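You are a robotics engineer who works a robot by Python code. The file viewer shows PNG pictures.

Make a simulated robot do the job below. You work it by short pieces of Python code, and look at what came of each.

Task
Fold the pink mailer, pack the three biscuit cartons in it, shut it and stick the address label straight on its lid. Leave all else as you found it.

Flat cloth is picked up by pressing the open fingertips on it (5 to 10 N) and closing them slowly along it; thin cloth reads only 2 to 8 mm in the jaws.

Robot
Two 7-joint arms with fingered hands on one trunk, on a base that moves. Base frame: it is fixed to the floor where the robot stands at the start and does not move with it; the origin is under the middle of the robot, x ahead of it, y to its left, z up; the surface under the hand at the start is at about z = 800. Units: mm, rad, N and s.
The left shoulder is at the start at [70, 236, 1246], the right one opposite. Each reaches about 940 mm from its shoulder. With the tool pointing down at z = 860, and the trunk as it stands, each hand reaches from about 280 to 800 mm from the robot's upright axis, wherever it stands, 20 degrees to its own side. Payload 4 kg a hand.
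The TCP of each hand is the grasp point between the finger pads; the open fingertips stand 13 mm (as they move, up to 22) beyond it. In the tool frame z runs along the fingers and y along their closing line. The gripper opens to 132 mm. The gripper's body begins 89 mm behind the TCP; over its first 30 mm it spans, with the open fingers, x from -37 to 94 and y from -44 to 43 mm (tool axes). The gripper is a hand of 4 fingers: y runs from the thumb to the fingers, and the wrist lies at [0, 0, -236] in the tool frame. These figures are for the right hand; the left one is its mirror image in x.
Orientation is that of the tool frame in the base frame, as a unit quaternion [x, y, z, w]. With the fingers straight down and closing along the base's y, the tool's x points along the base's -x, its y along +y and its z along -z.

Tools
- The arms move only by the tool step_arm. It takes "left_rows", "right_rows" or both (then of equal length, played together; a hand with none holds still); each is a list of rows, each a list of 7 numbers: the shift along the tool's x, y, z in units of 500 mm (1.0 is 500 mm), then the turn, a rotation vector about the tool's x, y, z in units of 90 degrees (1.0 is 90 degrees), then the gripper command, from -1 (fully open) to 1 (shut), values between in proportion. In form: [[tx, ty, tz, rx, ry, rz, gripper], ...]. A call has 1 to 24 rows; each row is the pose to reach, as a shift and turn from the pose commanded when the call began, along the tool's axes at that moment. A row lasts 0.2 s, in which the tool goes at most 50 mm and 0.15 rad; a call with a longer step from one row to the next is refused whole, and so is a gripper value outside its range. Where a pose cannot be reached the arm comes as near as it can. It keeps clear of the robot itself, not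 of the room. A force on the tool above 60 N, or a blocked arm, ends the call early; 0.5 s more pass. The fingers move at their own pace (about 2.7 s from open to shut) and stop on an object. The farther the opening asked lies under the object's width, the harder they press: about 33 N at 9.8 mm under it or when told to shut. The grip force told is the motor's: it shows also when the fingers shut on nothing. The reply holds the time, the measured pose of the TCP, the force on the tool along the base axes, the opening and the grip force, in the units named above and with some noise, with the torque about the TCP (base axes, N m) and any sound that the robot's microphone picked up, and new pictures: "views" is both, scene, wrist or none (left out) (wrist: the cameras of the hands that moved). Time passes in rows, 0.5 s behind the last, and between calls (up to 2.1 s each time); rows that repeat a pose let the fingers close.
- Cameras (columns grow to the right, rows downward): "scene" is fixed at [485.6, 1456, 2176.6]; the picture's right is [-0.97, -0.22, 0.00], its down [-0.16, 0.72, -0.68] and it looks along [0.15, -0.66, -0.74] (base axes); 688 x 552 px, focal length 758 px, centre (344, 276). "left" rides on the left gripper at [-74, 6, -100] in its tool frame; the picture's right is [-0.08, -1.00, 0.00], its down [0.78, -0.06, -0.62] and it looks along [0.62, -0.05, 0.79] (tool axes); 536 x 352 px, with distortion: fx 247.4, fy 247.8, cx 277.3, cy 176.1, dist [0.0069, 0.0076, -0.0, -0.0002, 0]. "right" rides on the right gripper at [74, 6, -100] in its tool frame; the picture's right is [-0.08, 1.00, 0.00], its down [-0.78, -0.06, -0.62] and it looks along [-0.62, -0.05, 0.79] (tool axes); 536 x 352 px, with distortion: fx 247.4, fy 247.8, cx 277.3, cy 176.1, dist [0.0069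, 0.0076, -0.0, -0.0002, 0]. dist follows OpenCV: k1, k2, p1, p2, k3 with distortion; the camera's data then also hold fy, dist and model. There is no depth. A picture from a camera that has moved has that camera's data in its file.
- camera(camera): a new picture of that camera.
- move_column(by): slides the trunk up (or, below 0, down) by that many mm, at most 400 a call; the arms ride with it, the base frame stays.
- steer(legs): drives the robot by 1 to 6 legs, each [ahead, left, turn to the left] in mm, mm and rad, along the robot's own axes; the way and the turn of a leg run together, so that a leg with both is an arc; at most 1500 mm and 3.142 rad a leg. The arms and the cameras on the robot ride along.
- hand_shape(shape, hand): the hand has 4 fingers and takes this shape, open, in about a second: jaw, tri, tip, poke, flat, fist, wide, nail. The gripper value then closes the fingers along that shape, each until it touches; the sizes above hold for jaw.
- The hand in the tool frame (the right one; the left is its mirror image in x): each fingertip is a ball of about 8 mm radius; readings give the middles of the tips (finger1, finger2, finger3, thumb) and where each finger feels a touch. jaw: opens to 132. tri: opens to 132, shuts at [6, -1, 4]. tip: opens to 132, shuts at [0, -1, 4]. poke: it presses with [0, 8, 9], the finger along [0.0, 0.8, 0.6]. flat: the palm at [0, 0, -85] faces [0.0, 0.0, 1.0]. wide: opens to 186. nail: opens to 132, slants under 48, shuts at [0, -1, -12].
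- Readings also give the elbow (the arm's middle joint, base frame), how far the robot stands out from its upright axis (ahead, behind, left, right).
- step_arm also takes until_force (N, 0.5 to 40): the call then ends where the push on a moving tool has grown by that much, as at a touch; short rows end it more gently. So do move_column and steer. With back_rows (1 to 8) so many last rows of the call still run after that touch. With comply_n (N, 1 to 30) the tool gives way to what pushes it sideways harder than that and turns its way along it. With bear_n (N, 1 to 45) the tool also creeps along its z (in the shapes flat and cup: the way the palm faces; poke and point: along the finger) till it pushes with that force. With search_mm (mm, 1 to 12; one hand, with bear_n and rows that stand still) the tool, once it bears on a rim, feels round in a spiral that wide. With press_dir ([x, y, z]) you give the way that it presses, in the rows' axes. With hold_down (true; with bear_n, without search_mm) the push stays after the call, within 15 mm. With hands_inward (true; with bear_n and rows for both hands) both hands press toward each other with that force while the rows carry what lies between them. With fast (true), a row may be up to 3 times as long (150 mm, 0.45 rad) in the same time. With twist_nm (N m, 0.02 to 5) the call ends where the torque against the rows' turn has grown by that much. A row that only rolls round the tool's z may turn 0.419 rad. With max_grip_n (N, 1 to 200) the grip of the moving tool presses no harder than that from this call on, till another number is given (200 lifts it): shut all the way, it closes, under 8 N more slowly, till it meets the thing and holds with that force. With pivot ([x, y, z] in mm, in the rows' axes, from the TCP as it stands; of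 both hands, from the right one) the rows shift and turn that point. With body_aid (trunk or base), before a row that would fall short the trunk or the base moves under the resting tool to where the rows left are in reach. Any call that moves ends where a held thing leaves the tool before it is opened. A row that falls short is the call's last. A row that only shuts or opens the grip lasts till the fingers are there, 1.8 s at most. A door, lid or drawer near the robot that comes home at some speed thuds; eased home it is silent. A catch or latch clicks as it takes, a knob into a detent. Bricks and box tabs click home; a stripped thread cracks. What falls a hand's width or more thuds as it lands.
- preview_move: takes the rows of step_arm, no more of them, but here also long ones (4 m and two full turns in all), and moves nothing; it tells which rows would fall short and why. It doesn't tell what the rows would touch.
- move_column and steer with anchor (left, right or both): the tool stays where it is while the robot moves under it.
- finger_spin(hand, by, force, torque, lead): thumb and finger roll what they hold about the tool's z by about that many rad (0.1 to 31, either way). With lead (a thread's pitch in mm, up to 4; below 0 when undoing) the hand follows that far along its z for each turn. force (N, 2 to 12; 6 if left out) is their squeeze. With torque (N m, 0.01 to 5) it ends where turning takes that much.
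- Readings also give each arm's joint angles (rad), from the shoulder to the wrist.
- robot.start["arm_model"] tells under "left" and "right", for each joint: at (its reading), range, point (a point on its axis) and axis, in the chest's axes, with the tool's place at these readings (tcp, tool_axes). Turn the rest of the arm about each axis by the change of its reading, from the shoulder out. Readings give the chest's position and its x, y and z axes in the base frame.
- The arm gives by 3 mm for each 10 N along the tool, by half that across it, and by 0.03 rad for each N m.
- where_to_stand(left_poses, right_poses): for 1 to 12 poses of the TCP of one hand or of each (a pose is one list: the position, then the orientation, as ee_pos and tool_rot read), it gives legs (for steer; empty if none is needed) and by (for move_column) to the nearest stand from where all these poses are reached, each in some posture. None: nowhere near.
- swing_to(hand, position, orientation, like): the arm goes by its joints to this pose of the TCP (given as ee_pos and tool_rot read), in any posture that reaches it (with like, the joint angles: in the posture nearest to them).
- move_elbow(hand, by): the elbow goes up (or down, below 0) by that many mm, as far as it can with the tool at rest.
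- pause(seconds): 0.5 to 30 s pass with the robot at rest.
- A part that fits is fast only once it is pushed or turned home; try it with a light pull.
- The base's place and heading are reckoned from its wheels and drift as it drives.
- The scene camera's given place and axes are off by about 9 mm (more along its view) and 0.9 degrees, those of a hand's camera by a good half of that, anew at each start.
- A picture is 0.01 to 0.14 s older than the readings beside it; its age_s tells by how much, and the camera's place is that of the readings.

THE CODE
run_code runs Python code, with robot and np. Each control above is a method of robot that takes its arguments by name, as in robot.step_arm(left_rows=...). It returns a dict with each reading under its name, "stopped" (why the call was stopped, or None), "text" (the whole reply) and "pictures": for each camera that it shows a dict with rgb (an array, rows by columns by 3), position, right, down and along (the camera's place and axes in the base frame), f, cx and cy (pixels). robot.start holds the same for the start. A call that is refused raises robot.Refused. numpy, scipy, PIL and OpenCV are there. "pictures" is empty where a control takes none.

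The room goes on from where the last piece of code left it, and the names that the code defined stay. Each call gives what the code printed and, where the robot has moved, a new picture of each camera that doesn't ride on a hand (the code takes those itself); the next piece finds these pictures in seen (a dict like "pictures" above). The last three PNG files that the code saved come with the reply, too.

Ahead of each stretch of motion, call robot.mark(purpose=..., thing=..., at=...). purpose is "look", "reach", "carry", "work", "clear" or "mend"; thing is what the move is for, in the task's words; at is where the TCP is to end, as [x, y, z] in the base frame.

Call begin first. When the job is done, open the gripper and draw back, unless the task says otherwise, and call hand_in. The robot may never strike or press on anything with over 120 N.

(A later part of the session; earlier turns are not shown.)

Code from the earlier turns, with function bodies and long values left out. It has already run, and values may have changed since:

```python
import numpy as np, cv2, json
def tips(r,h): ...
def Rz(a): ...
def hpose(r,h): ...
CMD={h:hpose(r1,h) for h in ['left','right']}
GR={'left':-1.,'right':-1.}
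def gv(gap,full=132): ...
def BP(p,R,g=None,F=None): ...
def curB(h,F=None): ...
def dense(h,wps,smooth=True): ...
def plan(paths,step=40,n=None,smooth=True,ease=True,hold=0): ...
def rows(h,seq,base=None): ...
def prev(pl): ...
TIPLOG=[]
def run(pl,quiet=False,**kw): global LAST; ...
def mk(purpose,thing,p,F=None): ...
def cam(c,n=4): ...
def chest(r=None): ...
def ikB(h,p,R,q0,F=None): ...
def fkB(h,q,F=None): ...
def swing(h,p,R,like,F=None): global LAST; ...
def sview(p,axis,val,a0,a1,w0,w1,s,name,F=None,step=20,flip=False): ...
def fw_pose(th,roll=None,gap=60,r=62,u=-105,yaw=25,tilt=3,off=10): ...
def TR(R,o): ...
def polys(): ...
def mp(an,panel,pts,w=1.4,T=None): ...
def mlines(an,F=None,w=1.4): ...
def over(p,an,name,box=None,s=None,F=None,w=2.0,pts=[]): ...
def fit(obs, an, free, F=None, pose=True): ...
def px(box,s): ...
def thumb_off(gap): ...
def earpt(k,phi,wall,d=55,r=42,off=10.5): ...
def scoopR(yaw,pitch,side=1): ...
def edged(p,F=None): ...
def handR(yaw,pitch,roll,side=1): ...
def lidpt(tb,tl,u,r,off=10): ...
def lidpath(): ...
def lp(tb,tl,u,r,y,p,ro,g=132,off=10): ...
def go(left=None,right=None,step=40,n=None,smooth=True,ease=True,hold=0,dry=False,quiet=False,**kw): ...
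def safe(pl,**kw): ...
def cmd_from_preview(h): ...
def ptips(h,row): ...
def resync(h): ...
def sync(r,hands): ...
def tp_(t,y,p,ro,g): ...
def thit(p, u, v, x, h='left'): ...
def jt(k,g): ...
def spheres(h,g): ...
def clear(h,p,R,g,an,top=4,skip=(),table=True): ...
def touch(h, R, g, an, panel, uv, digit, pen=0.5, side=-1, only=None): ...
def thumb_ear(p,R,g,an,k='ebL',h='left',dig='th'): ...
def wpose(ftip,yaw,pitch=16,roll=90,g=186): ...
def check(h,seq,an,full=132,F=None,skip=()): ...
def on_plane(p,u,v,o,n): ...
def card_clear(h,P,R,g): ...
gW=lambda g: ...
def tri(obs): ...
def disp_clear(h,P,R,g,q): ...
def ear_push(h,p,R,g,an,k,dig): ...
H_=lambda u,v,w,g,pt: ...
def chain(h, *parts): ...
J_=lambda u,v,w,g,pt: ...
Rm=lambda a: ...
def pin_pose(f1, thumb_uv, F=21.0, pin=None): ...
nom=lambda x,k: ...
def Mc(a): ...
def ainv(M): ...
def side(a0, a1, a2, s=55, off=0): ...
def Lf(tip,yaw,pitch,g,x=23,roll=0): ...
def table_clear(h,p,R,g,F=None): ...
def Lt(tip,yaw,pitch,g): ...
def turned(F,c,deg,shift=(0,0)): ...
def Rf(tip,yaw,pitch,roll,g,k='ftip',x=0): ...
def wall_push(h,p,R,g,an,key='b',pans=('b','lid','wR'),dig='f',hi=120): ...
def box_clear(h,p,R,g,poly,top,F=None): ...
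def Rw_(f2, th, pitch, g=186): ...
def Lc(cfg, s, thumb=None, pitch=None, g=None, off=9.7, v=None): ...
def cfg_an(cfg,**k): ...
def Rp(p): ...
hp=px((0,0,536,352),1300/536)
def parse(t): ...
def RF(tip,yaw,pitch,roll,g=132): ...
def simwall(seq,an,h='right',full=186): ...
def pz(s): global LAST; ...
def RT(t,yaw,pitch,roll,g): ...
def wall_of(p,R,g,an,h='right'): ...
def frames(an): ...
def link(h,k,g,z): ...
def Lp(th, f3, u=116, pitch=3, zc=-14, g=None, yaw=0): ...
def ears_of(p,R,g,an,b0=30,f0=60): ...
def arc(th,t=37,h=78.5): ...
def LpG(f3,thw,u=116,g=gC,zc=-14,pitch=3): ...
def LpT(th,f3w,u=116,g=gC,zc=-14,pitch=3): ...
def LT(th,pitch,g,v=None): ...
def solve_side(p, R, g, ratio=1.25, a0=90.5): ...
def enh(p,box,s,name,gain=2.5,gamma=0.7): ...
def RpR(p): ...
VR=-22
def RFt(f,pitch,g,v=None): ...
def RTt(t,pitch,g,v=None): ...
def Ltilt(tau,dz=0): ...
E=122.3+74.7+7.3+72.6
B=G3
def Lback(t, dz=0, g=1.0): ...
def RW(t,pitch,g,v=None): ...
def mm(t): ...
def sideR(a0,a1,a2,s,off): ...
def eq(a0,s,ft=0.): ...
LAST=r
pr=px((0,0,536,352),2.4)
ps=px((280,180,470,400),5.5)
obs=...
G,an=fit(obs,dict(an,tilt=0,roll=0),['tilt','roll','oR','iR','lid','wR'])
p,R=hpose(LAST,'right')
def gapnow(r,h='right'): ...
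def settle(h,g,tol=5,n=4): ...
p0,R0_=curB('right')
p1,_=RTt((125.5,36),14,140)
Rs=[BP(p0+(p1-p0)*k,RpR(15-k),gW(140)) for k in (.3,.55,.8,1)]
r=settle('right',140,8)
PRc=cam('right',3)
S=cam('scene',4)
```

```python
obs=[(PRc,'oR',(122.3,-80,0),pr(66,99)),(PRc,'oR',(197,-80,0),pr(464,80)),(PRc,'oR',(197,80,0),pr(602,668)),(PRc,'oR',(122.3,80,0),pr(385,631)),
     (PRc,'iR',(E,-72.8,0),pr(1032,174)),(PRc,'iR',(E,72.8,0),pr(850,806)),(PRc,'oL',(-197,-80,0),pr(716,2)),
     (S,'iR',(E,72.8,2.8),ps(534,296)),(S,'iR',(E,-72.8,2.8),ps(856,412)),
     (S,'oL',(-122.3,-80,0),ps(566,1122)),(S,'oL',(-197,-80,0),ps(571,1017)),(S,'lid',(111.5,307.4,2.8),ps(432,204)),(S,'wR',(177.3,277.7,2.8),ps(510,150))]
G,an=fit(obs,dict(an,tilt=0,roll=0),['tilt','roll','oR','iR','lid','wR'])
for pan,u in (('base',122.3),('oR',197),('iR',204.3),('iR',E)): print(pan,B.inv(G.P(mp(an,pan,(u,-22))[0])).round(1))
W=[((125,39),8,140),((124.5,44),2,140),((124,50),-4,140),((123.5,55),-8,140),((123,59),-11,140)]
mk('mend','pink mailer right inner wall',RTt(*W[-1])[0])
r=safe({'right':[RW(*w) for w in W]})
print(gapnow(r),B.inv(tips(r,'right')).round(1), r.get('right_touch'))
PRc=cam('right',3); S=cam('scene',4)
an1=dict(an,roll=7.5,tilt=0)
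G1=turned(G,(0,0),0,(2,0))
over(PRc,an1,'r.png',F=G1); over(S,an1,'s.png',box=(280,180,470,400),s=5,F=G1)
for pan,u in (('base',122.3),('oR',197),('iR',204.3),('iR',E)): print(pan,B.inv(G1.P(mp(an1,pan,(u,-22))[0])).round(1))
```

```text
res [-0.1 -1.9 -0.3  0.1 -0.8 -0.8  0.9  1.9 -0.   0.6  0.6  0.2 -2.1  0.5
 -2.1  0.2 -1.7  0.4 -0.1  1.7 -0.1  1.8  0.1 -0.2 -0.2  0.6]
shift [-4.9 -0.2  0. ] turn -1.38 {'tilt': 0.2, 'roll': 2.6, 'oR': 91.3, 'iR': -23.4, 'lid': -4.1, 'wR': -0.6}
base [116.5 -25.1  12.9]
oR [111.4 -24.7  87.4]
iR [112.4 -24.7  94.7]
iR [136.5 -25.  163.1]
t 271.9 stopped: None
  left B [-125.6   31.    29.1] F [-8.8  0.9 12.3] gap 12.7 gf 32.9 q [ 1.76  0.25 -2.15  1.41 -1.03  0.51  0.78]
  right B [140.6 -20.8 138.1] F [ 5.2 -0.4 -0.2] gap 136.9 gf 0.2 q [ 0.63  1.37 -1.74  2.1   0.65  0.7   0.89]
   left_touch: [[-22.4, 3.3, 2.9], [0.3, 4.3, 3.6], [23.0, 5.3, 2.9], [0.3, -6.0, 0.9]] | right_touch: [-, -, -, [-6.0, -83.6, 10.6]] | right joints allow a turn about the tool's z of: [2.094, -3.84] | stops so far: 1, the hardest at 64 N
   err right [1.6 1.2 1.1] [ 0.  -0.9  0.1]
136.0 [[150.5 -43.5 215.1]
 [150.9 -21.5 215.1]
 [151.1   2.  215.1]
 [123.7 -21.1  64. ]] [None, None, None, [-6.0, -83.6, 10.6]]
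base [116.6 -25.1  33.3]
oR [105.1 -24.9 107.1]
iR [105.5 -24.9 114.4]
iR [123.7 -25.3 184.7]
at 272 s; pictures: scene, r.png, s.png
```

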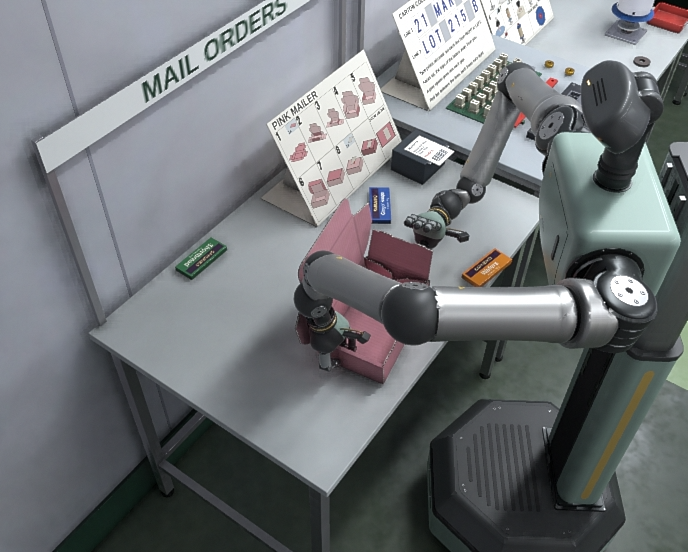

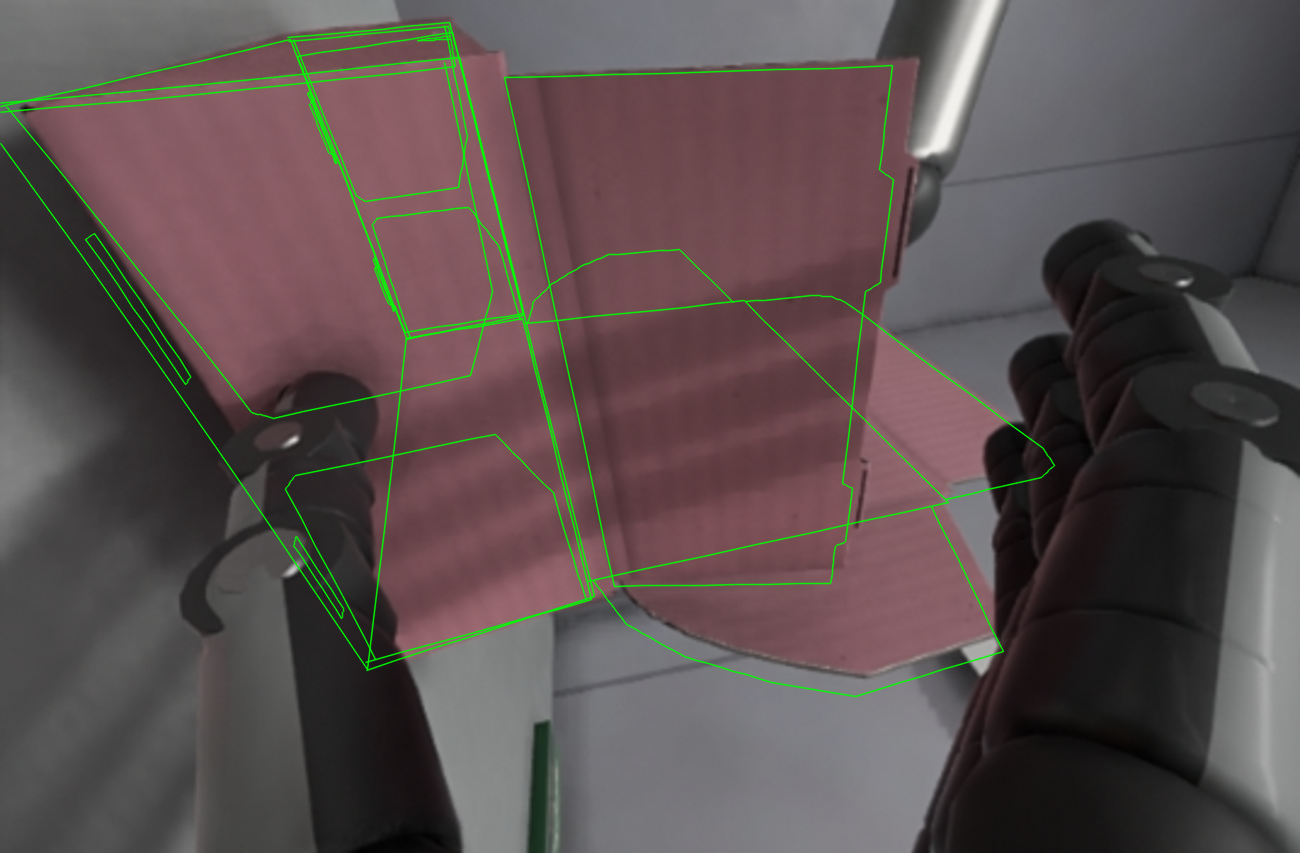

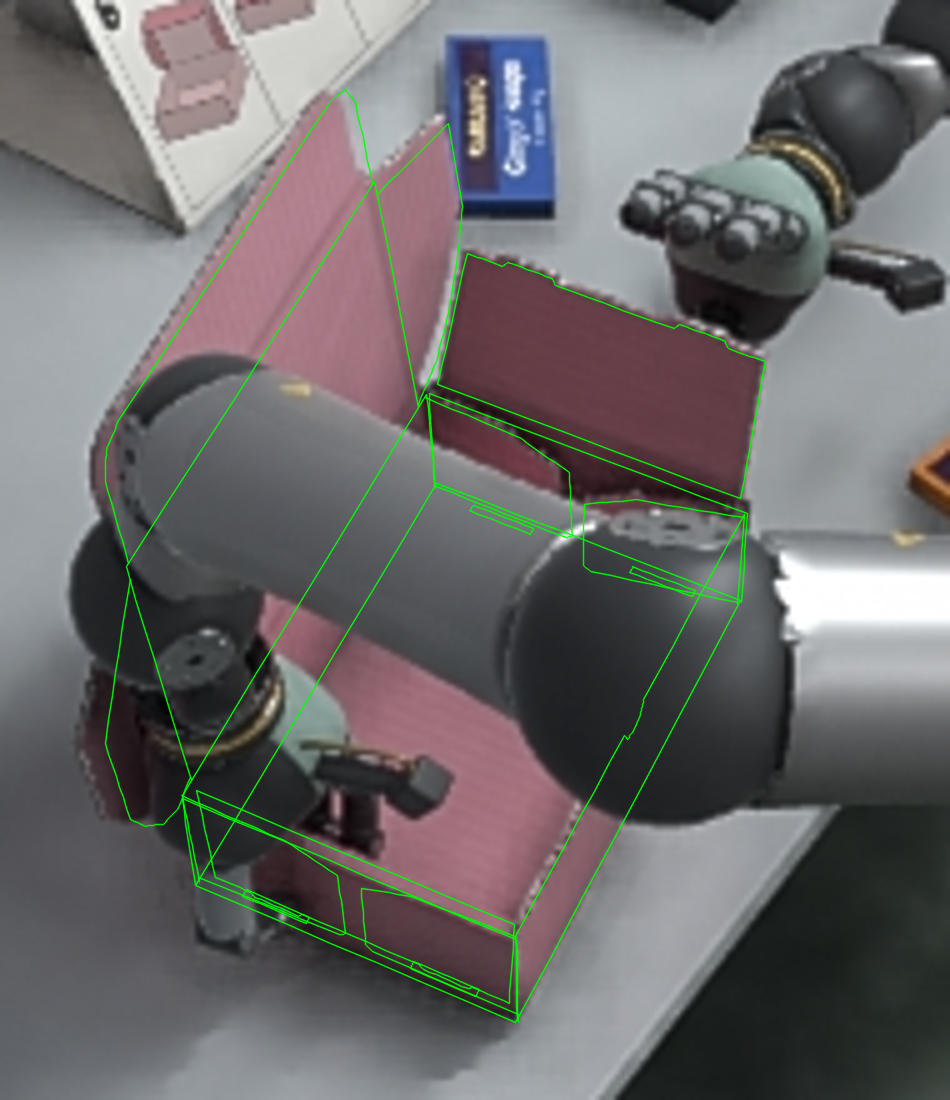

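```python
W=[((122.7,60),-11,126),((122.3,62),-10,110),((122,63),-8,94),((121.7,64),-6,80)]
Rs=[BP(*RTt(*w),gW(80)) for w in W]
mk('work','pink mailer right inner wall',RTt(*W[-1])[0])
r=safe({'right':Rs}); print(gapnow(r))
PRc=cam('right',3)
```

```text
t 273.2 stopped: None
  left B [-125.1   30.9   29.1] F [-9.3  1.4 13.3] gap 12.6 gf 33.8 q [ 1.76  0.25 -2.16  1.41 -1.03  0.51  0.78]
  right B [135.8 -22.5 111.5] F [10.2 -1.2  0.4] gap 93.9 gf 0.7 q [ 0.64  1.36 -1.74  2.1   0.56  0.63  0.85]
   left_touch: [[-23.4, 3.6, 3.2], [0.1, 3.0, 2.5], [22.7, 5.4, 2.9], [0.3, -6.0, 1.9]] | right_touch: [-, -, -, [-6.6, -65.3, 12.6]] | right joints allow a turn about the tool's z of: [2.094, -3.84] | stops so far: 1, the hardest at 64 N
   err right [ 5.  -0.5 -1.3] [-0.5 -1.2 -0.2]
93.3
at 273 s; pictures: scene
```

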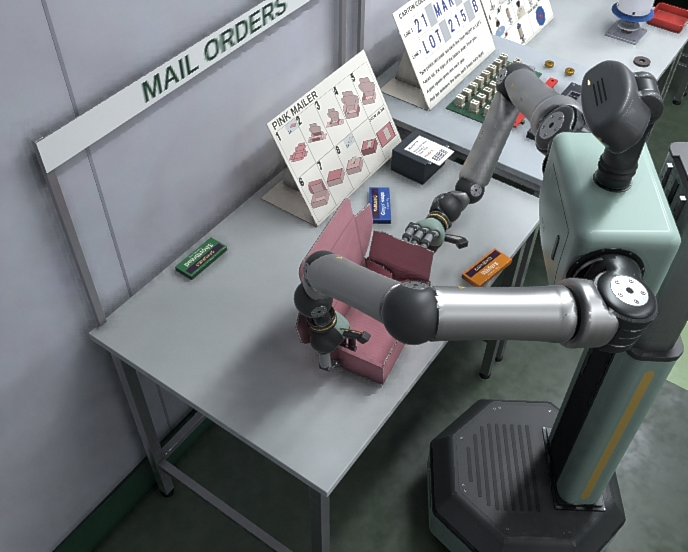

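```python
r=pz(0.5); print(r['right_finger_gap'],gapnow(r),B.inv(tips(r,'right')).round(1))
PRc=cam('right',3); S=cam('scene',4)
an1=dict(an,roll=10,tilt=0)
over(PRc,an1,'r.png',F=G1); over(S,an1,'s.png',box=(280,180,470,400),s=5,F=G1)
```

```text
273.9 R F [ 8.77 -1.37  2.  ] M [-0.038 -0.308 -0.04 ] L F [-5.67  1.3  11.9 ] [None, None, None, [-5.3, -43.5, 12.9]]
66.2 65.3 [[133.1 -44.8 159. ]
 [132.1 -20.6 159.1]
 [132.4   1.6 158.2]
 [126.8 -21.5  76.2]]
at 274 s; pictures: scene, r.png, s.png
```

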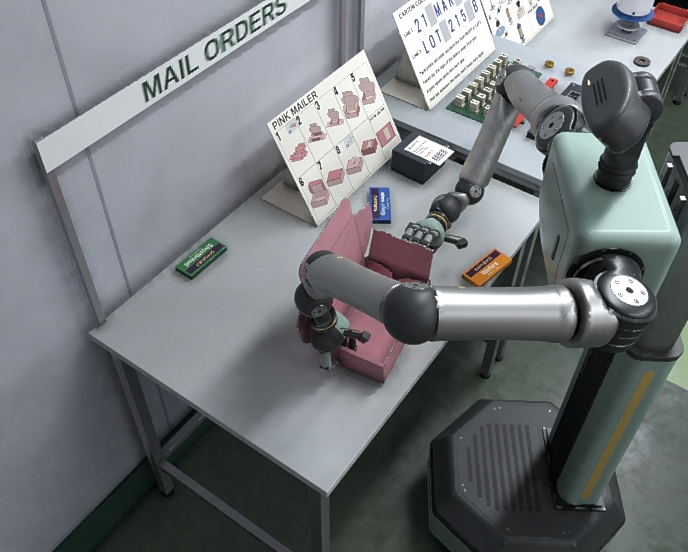

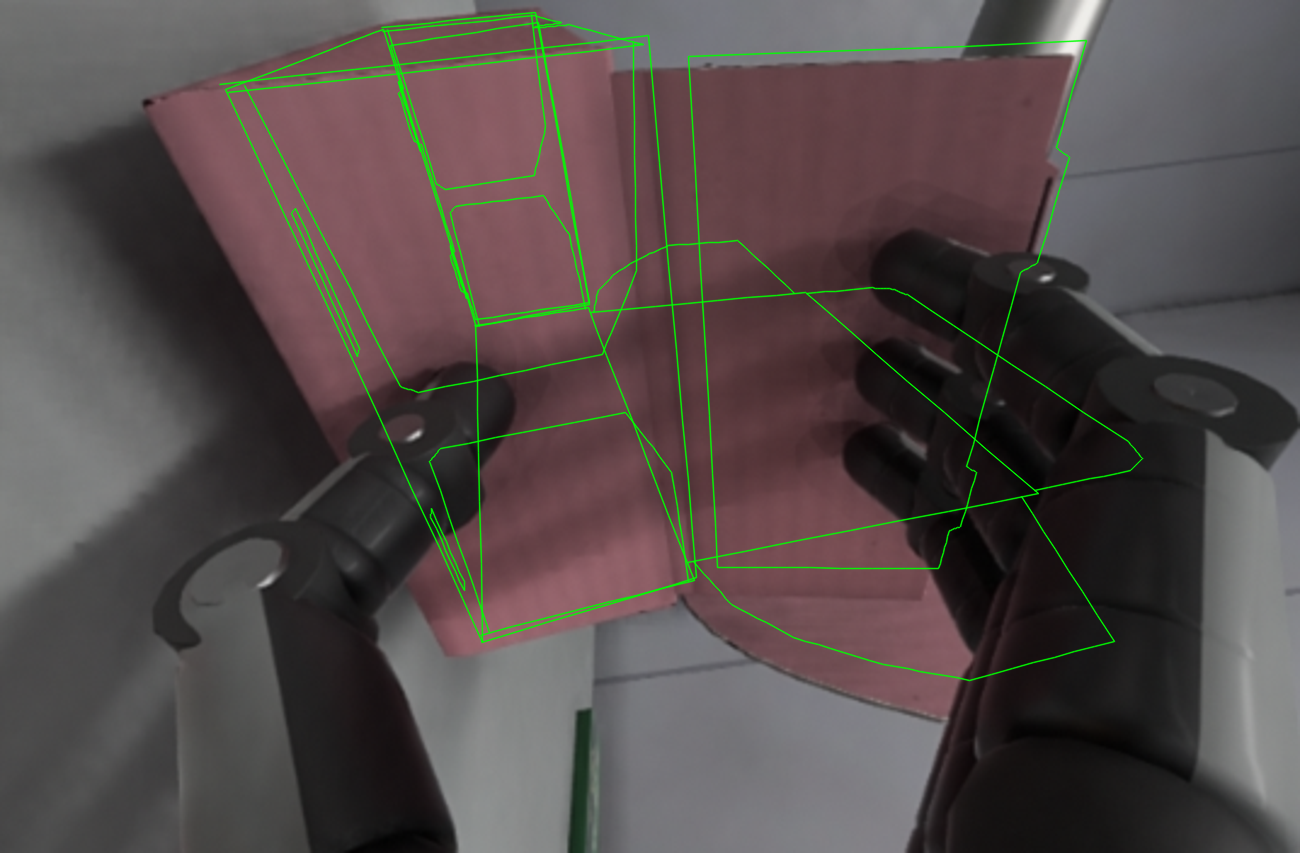

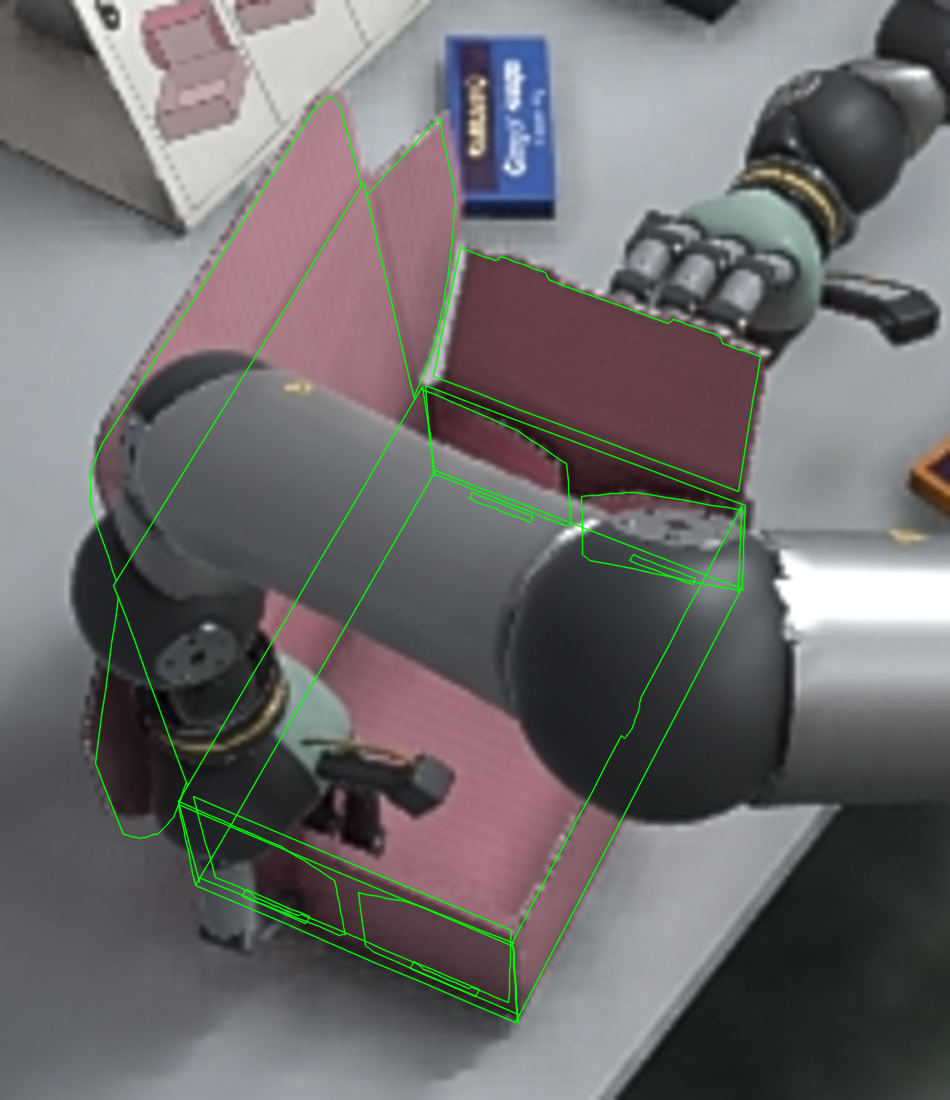

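```python
P=[((131,110),-1),((129,106),5),((127,101),11),((125,97),17),((123.5,93),23),((122.5,90),29),((122,88.5),34),((122,88.5),38)]
Rs=[BP([c[0],VR,c[1]],RpR(p_),gW(30)) for c,p_ in P]
print(RTt((133.5,67),38,30)[0])
mk('work','pink mailer right inner wall',B.inv(Rs[-1][0]))
r=safe({'right':Rs}); print(gapnow(r),B.inv(tips(r,'right')).round(1))
```

```text
[121.56833687 -22.          88.76890936]
t 276.0 stopped: stopped in row 8 (right hand): the held thing left the tool; the commanded pose is now the measured one
  left B [-124.7   34.    29.8] F [-4.4  1.1 -0.2] gap 11.3 gf 32.8 q [ 1.76  0.25 -2.15  1.41 -1.03  0.5   0.78]
  right B [125.8 -22.9  92.7] F [5.4 0.2 1.2] gap 28.8 gf 0.1 q [ 0.87  1.5  -1.58  2.38 -0.11  0.08  0.92]
   left_touch: [[-22.7, 4.6, 3.0], [0.4, 5.1, 3.0], [22.8, 5.7, 2.9], [-0.3, -4.3, 1.4]] | right_touch: [-, -, [-27.8, 20.2, 14.2], -] | right joints allow a turn about the tool's z of: [2.094, -3.84] | stops so far: 1, the hardest at 64 N | stopped in row 8 (right hand): the held thing left the tool; the commanded pose is now the measured one
   err right [ 2.5 -0.8  0.9] [-0.1  0.  -0.3]
29.0 [[110.7 -45.2 110.3]
 [109.4 -23.1 110.9]
 [111.9  -0.6 109.8]
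 [133.9 -22.4  70. ]]
at 276 s; pictures: scene
```

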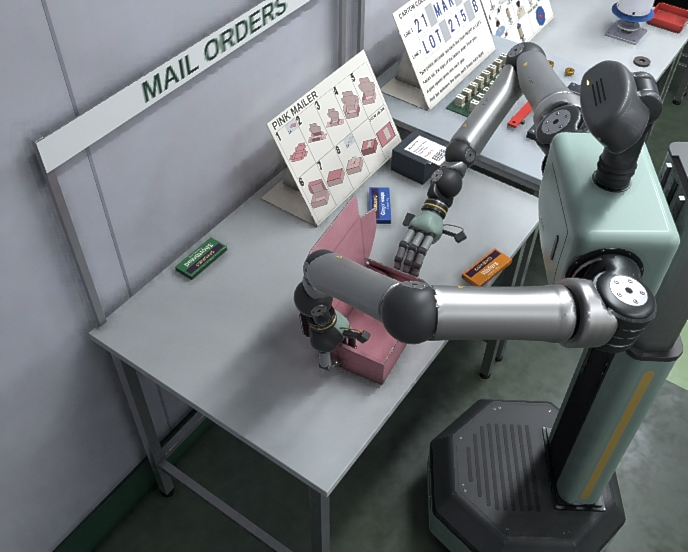

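```python
PRc=cam('right',3); S=cam('scene',4); PLc=cam('left',3)
an1=dict(an,roll=0,tilt=0,oR=88,iR=55)
G1=turned(G,(0,0),0,(2,0))
over(PRc,an1,'r.png',F=G1); over(S,an1,'s.png',box=(280,180,470,400),s=5,F=G1)
```

```text
at 276 s; pictures: r.png, s.png
```

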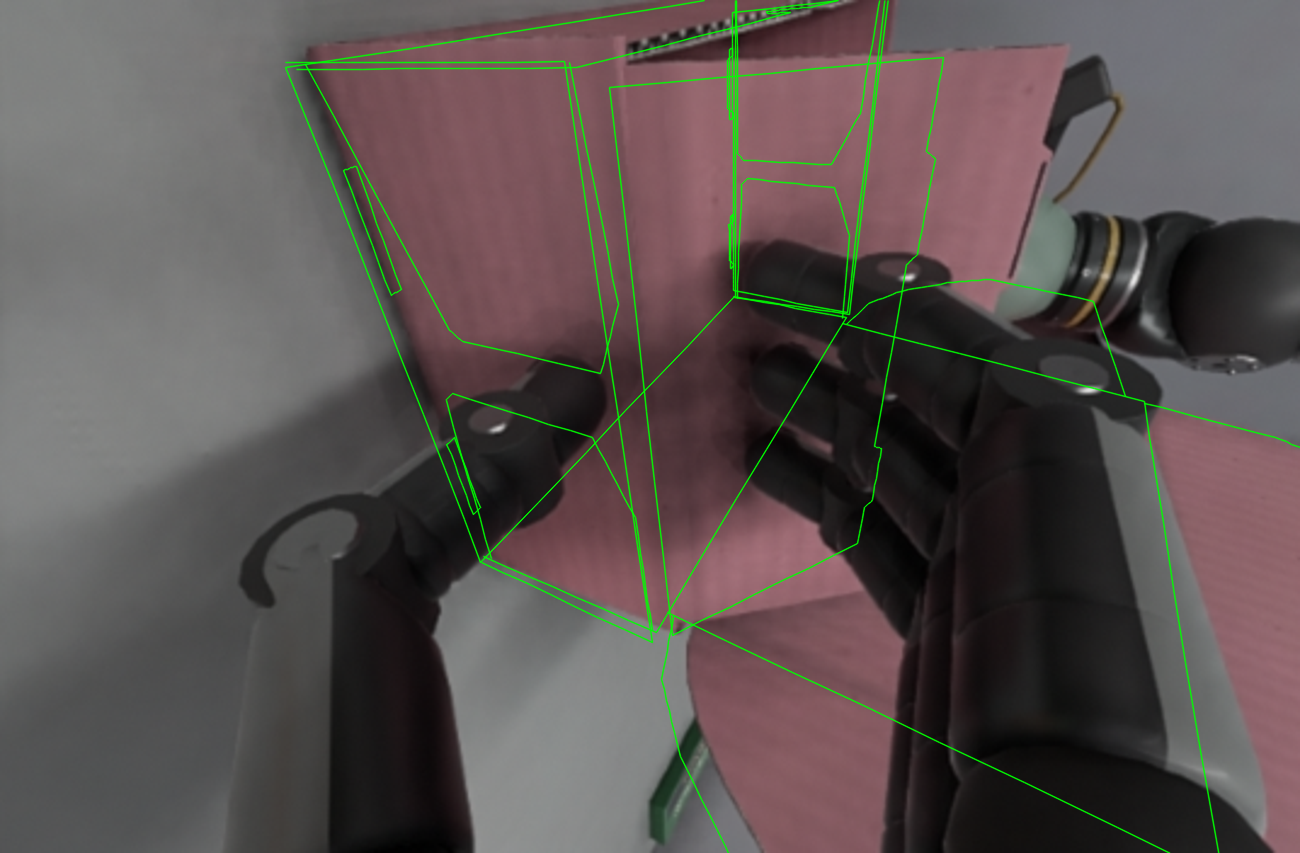

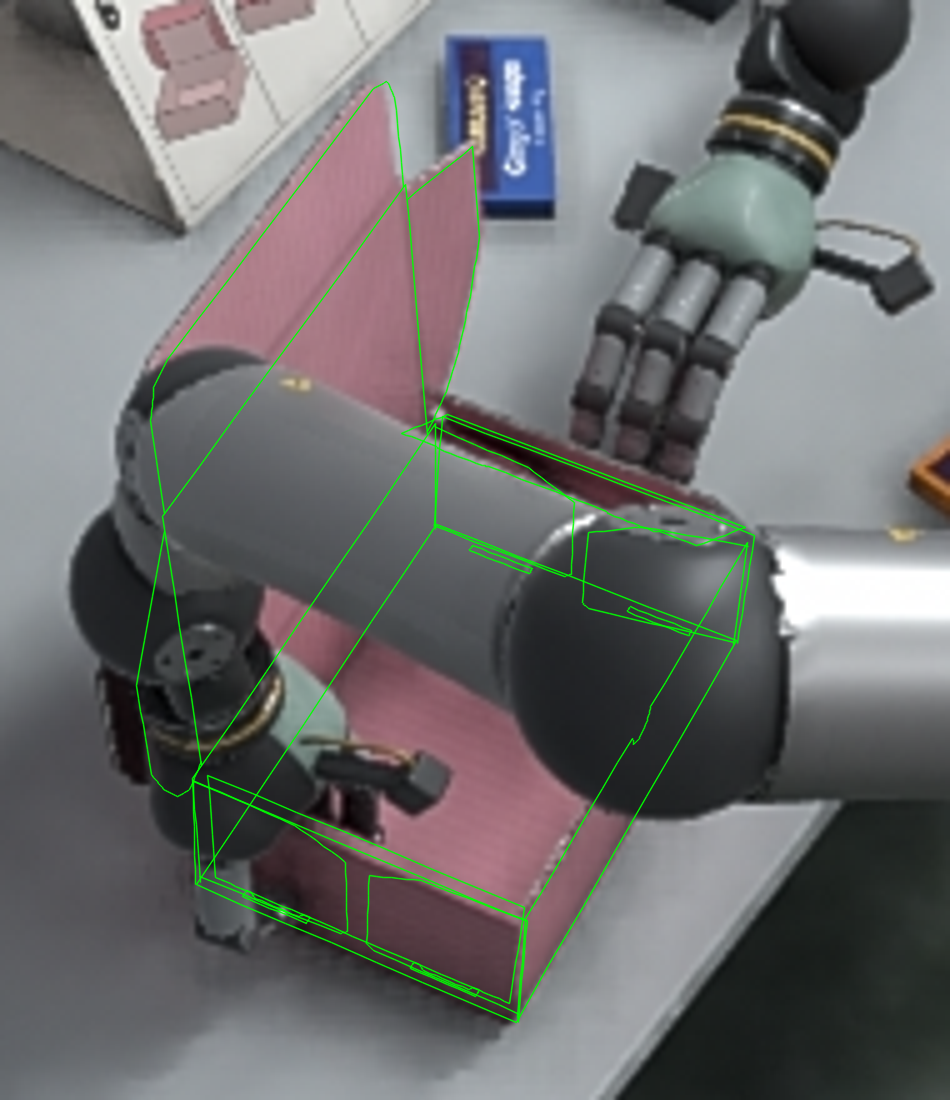

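```python
for h in ('left','right'):
    resync(h); print(h,curB(h)[0].round(1),curB(h)[1][:,2].round(3))
print(GR)
enh(PRc,(0,0,536,352),2.4,'r.png',gain=1.6,gamma=0.8)
enh(S,(280,180,470,400),5.5,'s.png',gain=1.2,gamma=0.9)
over(PLc,an1,'l.png',F=G1)
print(B.inv(tips(LAST,'left')).round(1))
```

```text
left [-122.    33.1   28.1] [ 0.195 -0.147 -0.97 ]
right [123.2 -22.   91.8] [-0.888  0.001 -0.46 ]
{'left': 1.0, 'right': 0.6774193548387097}
[[-114.5   10.4   31. ]
 [-113.3   33.8   28.3]
 [-114.1   56.1   24.2]
 [-135.4   33.9   27.3]]
at 276 s; pictures: scene, r.png, s.png, l.png
```

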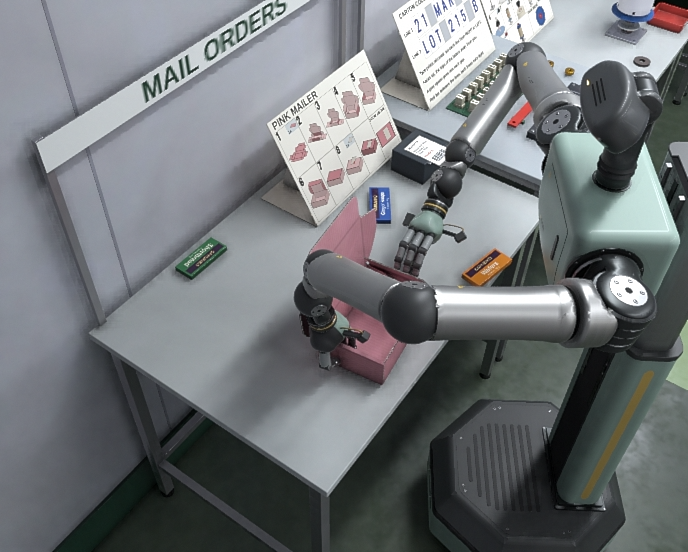

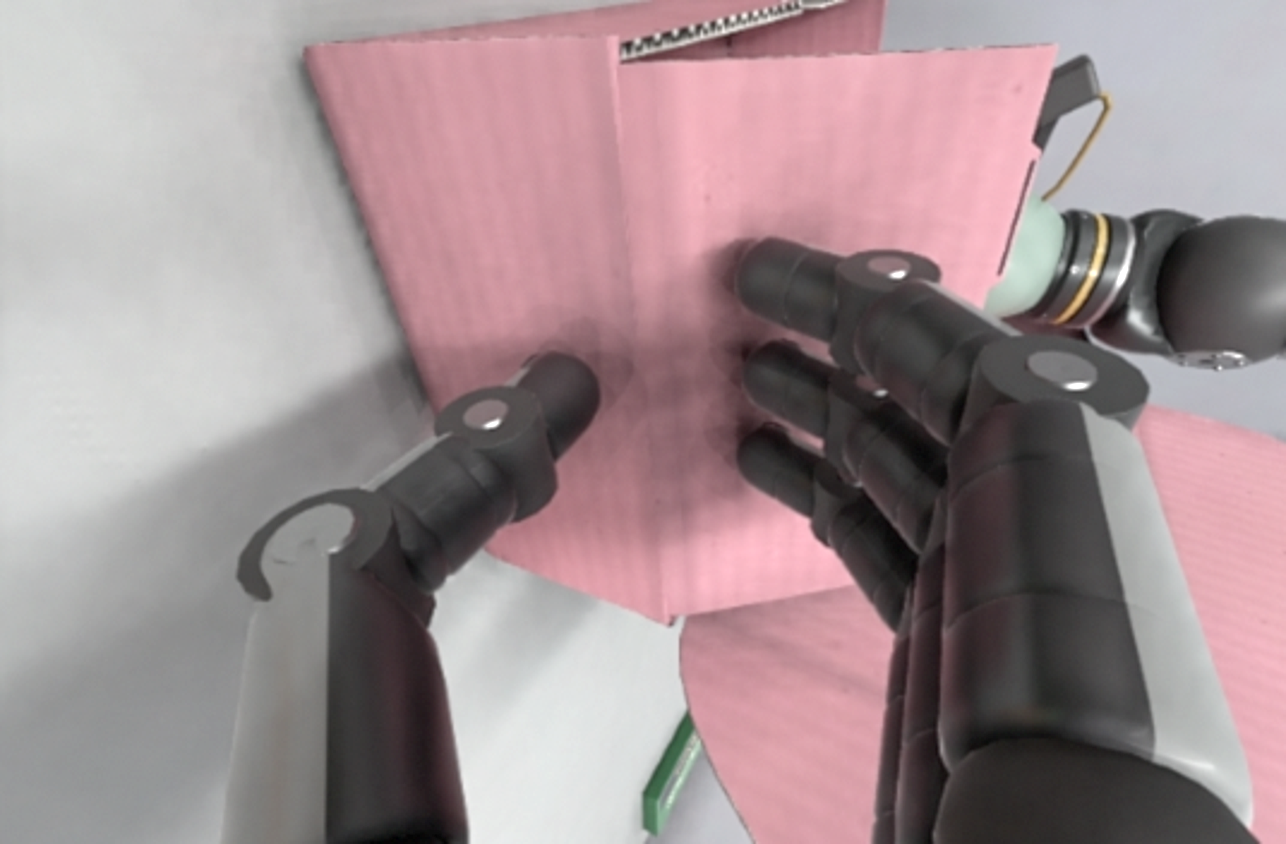

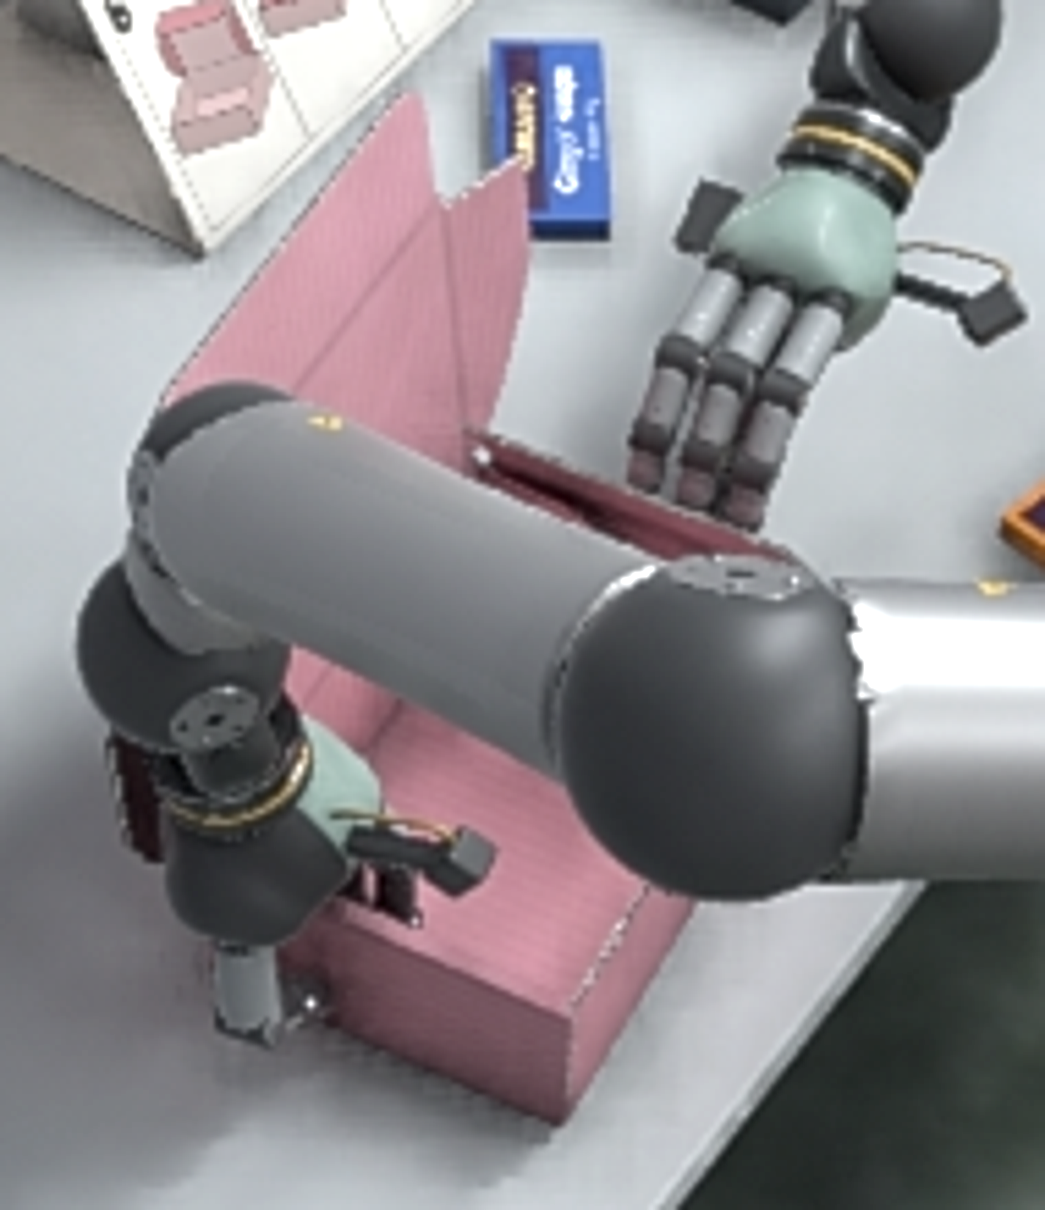

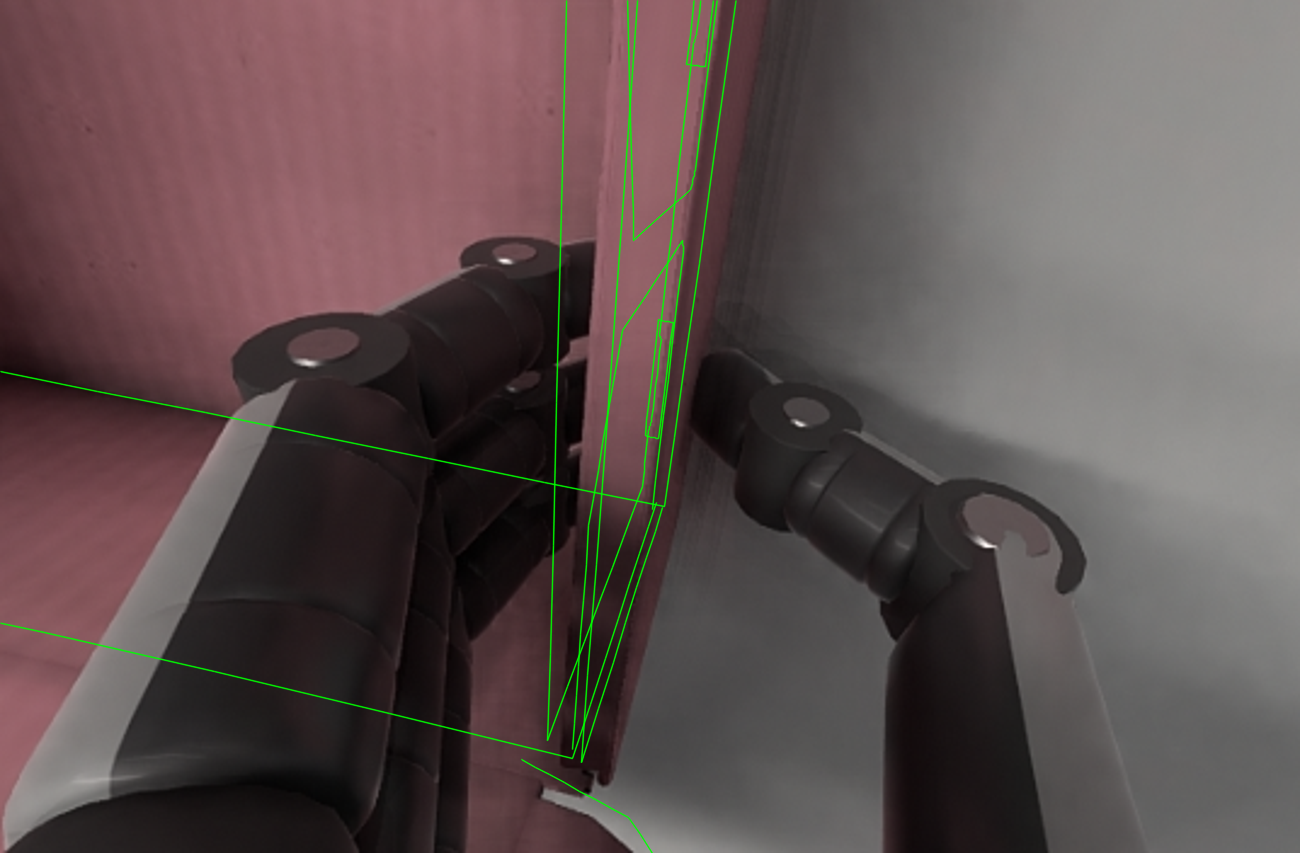

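```python
obs=[(PRc,'oR',(122.3,-80,0),pr(305,47)),(PRc,'oR',(197,-80,0),pr(616,37)),(PRc,'oR',(197,80,0),pr(668,624)),(PRc,'oR',(122.3,80,0),pr(487,552)),
     (PRc,'iR',(E,-72.8,0),pr(1056,45)),
     (S,'iR',(E,72.8,1.4),ps(470,428)),
     (S,'oL',(-122.3,-80,0),ps(562,1125)),(S,'oL',(-197,-80,0),ps(569,1018)),(S,'lid',(111.5,307.4,2.8),ps(446,207)),(S,'wR',(177.3,277.7,2.8),ps(521,154)),
     (PLc,'oL',(-197,80,0),hp(611,782))]
G,an=fit(obs,dict(an,tilt=0,roll=0,oR=90,iR=30),['tilt','roll','oR','iR','lid','oL'])
for pan,u in (('base',122.3),('oR',197),('iR',204.3),('iR',E)): print(pan,B.inv(G.P(mp(an,pan,(u,-22))[0])).round(1))
over(PRc,an,'r.png',F=G); over(PLc,an,'l.png',F=G)
print(G.inv(tips(LAST,'right')).round(1), G.inv(tips(LAST,'left')).round(1))
```

```text
res [ 0.6 -0.4 -0.7 -0.6 -0.  -0.3 -0.5  2.   0.4  0.8 -2.9  0.4 -1.1  1.9
 -1.   1.8 -0.3 -0.3  0.2  1.2 -0.  -1.5]
shift [-6.3 -0.1  0. ] turn -2.54 {'tilt': -0.1, 'roll': 1.3, 'oR': 91.2, 'iR': 34.3, 'lid': -4.4, 'oL': 90.0}
base [114.8 -27.5   7. ]
oR [111.6 -27.4  81.6]
iR [109.1 -27.3  88.5]
iR [ 65.7 -25.4 146.6]
[[118.8 -39.9 110.3]
 [116.5 -17.9 110.9]
 [118.1   4.7 109.8]
 [141.  -16.1  70. ]] [[-108.6    5.7   31. ]
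 [-108.4   29.1   28.3]
 [-110.2   51.4   24.2]
 [-130.5   28.2   27.3]]
at 276 s; pictures: r.png, l.png
```

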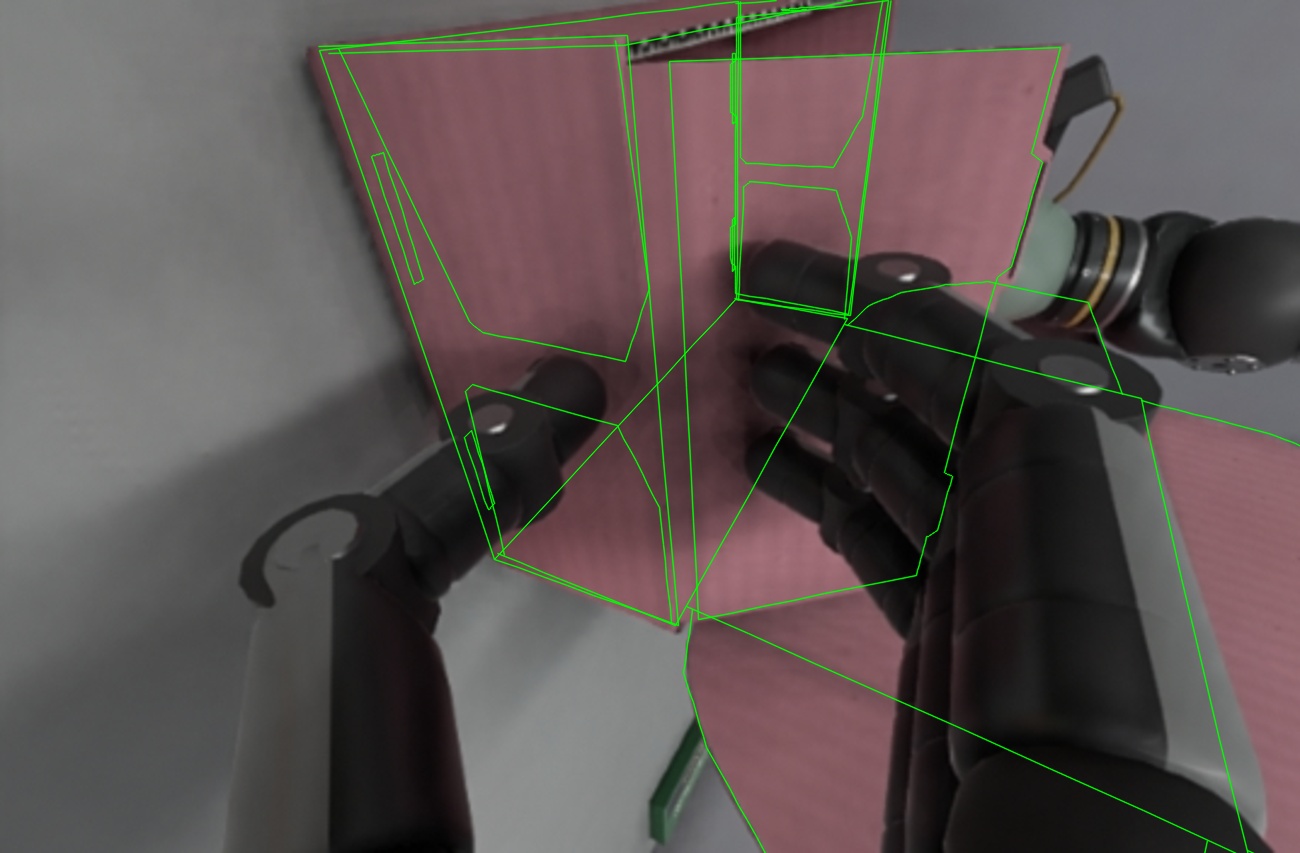

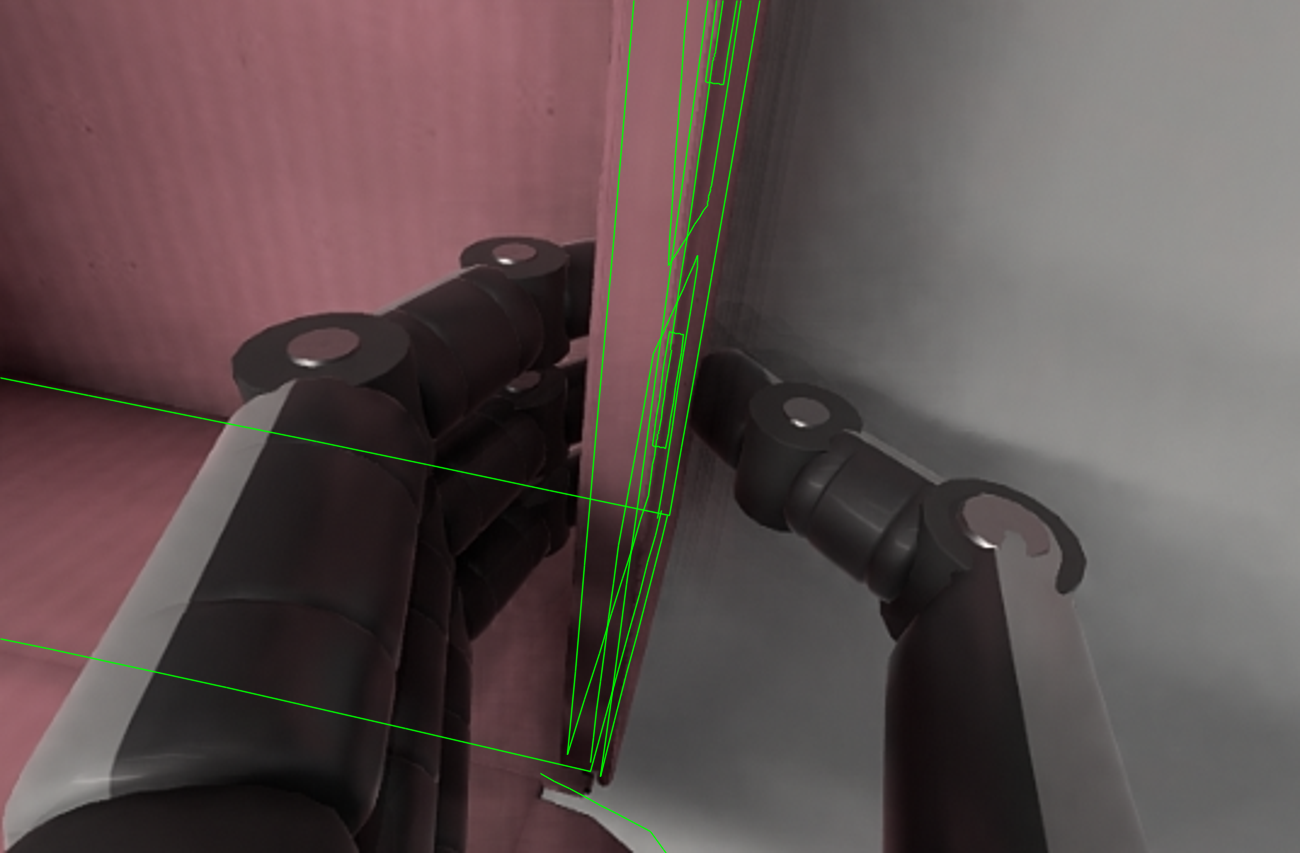

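```python
pLc,RLc=CMD['left']
B=turned(G,(0,0),0,(1.5,0)); AN=dict(an,roll=0,tilt=0,oL=90)
Lpress=(pLc+np.array([0,0,-5.5]),RLc,1.0)
W=[((138,65),31,30),((134.5,62.5),40,30),((133.3,63),48,30),((133.3,64),56,30),((133.3,66),64,30),((133.3,67),72,30)]
Rs=plan({'right':[RW(*w) for w in W]},n=8,ease=False)['right']
mk('work','pink mailer right inner wall',RTt(*W[-1])[0])
r=safe({'left':[Lpress]*8,'right':Rs}); print(gapnow(r),B.inv(tips(r,'right')).round(1))
PRc=cam('right',3); S=cam('scene',4)
an1=dict(AN,oR=90,iR=108)
over(PRc,an1,'r.png'); over(S,an1,'s.png',box=(280,180,470,400),s=5)
```

```text
t 278.2 stopped: None
  left B [-119.6   27.7   29. ] F [-2.6 -1.1 11.5] gap 11.5 gf 33.3 q [ 1.76  0.25 -2.15  1.41 -1.03  0.5   0.78]
  right B [111.  -21.2  80.7] F [-0.1  0.1  3.7] gap 30.7 gf 0.0 q [ 1.43  0.88 -1.51  2.4  -1.31 -0.22  1.93]
   left_touch: [[-23.1, 4.6, 3.0], [-0.5, 5.0, 3.8], [22.2, 5.6, 3.2], [-0.4, -4.1, 1.7]] | right_touch: [[24.2, 23.2, 15.9], [1.5, 22.6, 14.7], -, -] | left joints allow a turn about the tool's z of: [4.014, -2.443] | right joints allow a turn about the tool's z of: [1.047, -4.887] | stops so far: 1, the hardest at 64 N
   err left [-1.  -0.4  6.4] [ 0.3  0.2 -0.1]
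   err right [-0.2  0.8  2.3] [ 0.2  0.4 -0.1]
30.2 [[ 87.8 -43.6  83.3]
 [ 87.6 -20.8  83. ]
 [ 87.6   2.1  83.7]
 [133.  -20.8  68.7]]
at 278 s; pictures: scene, r.png, s.png
```

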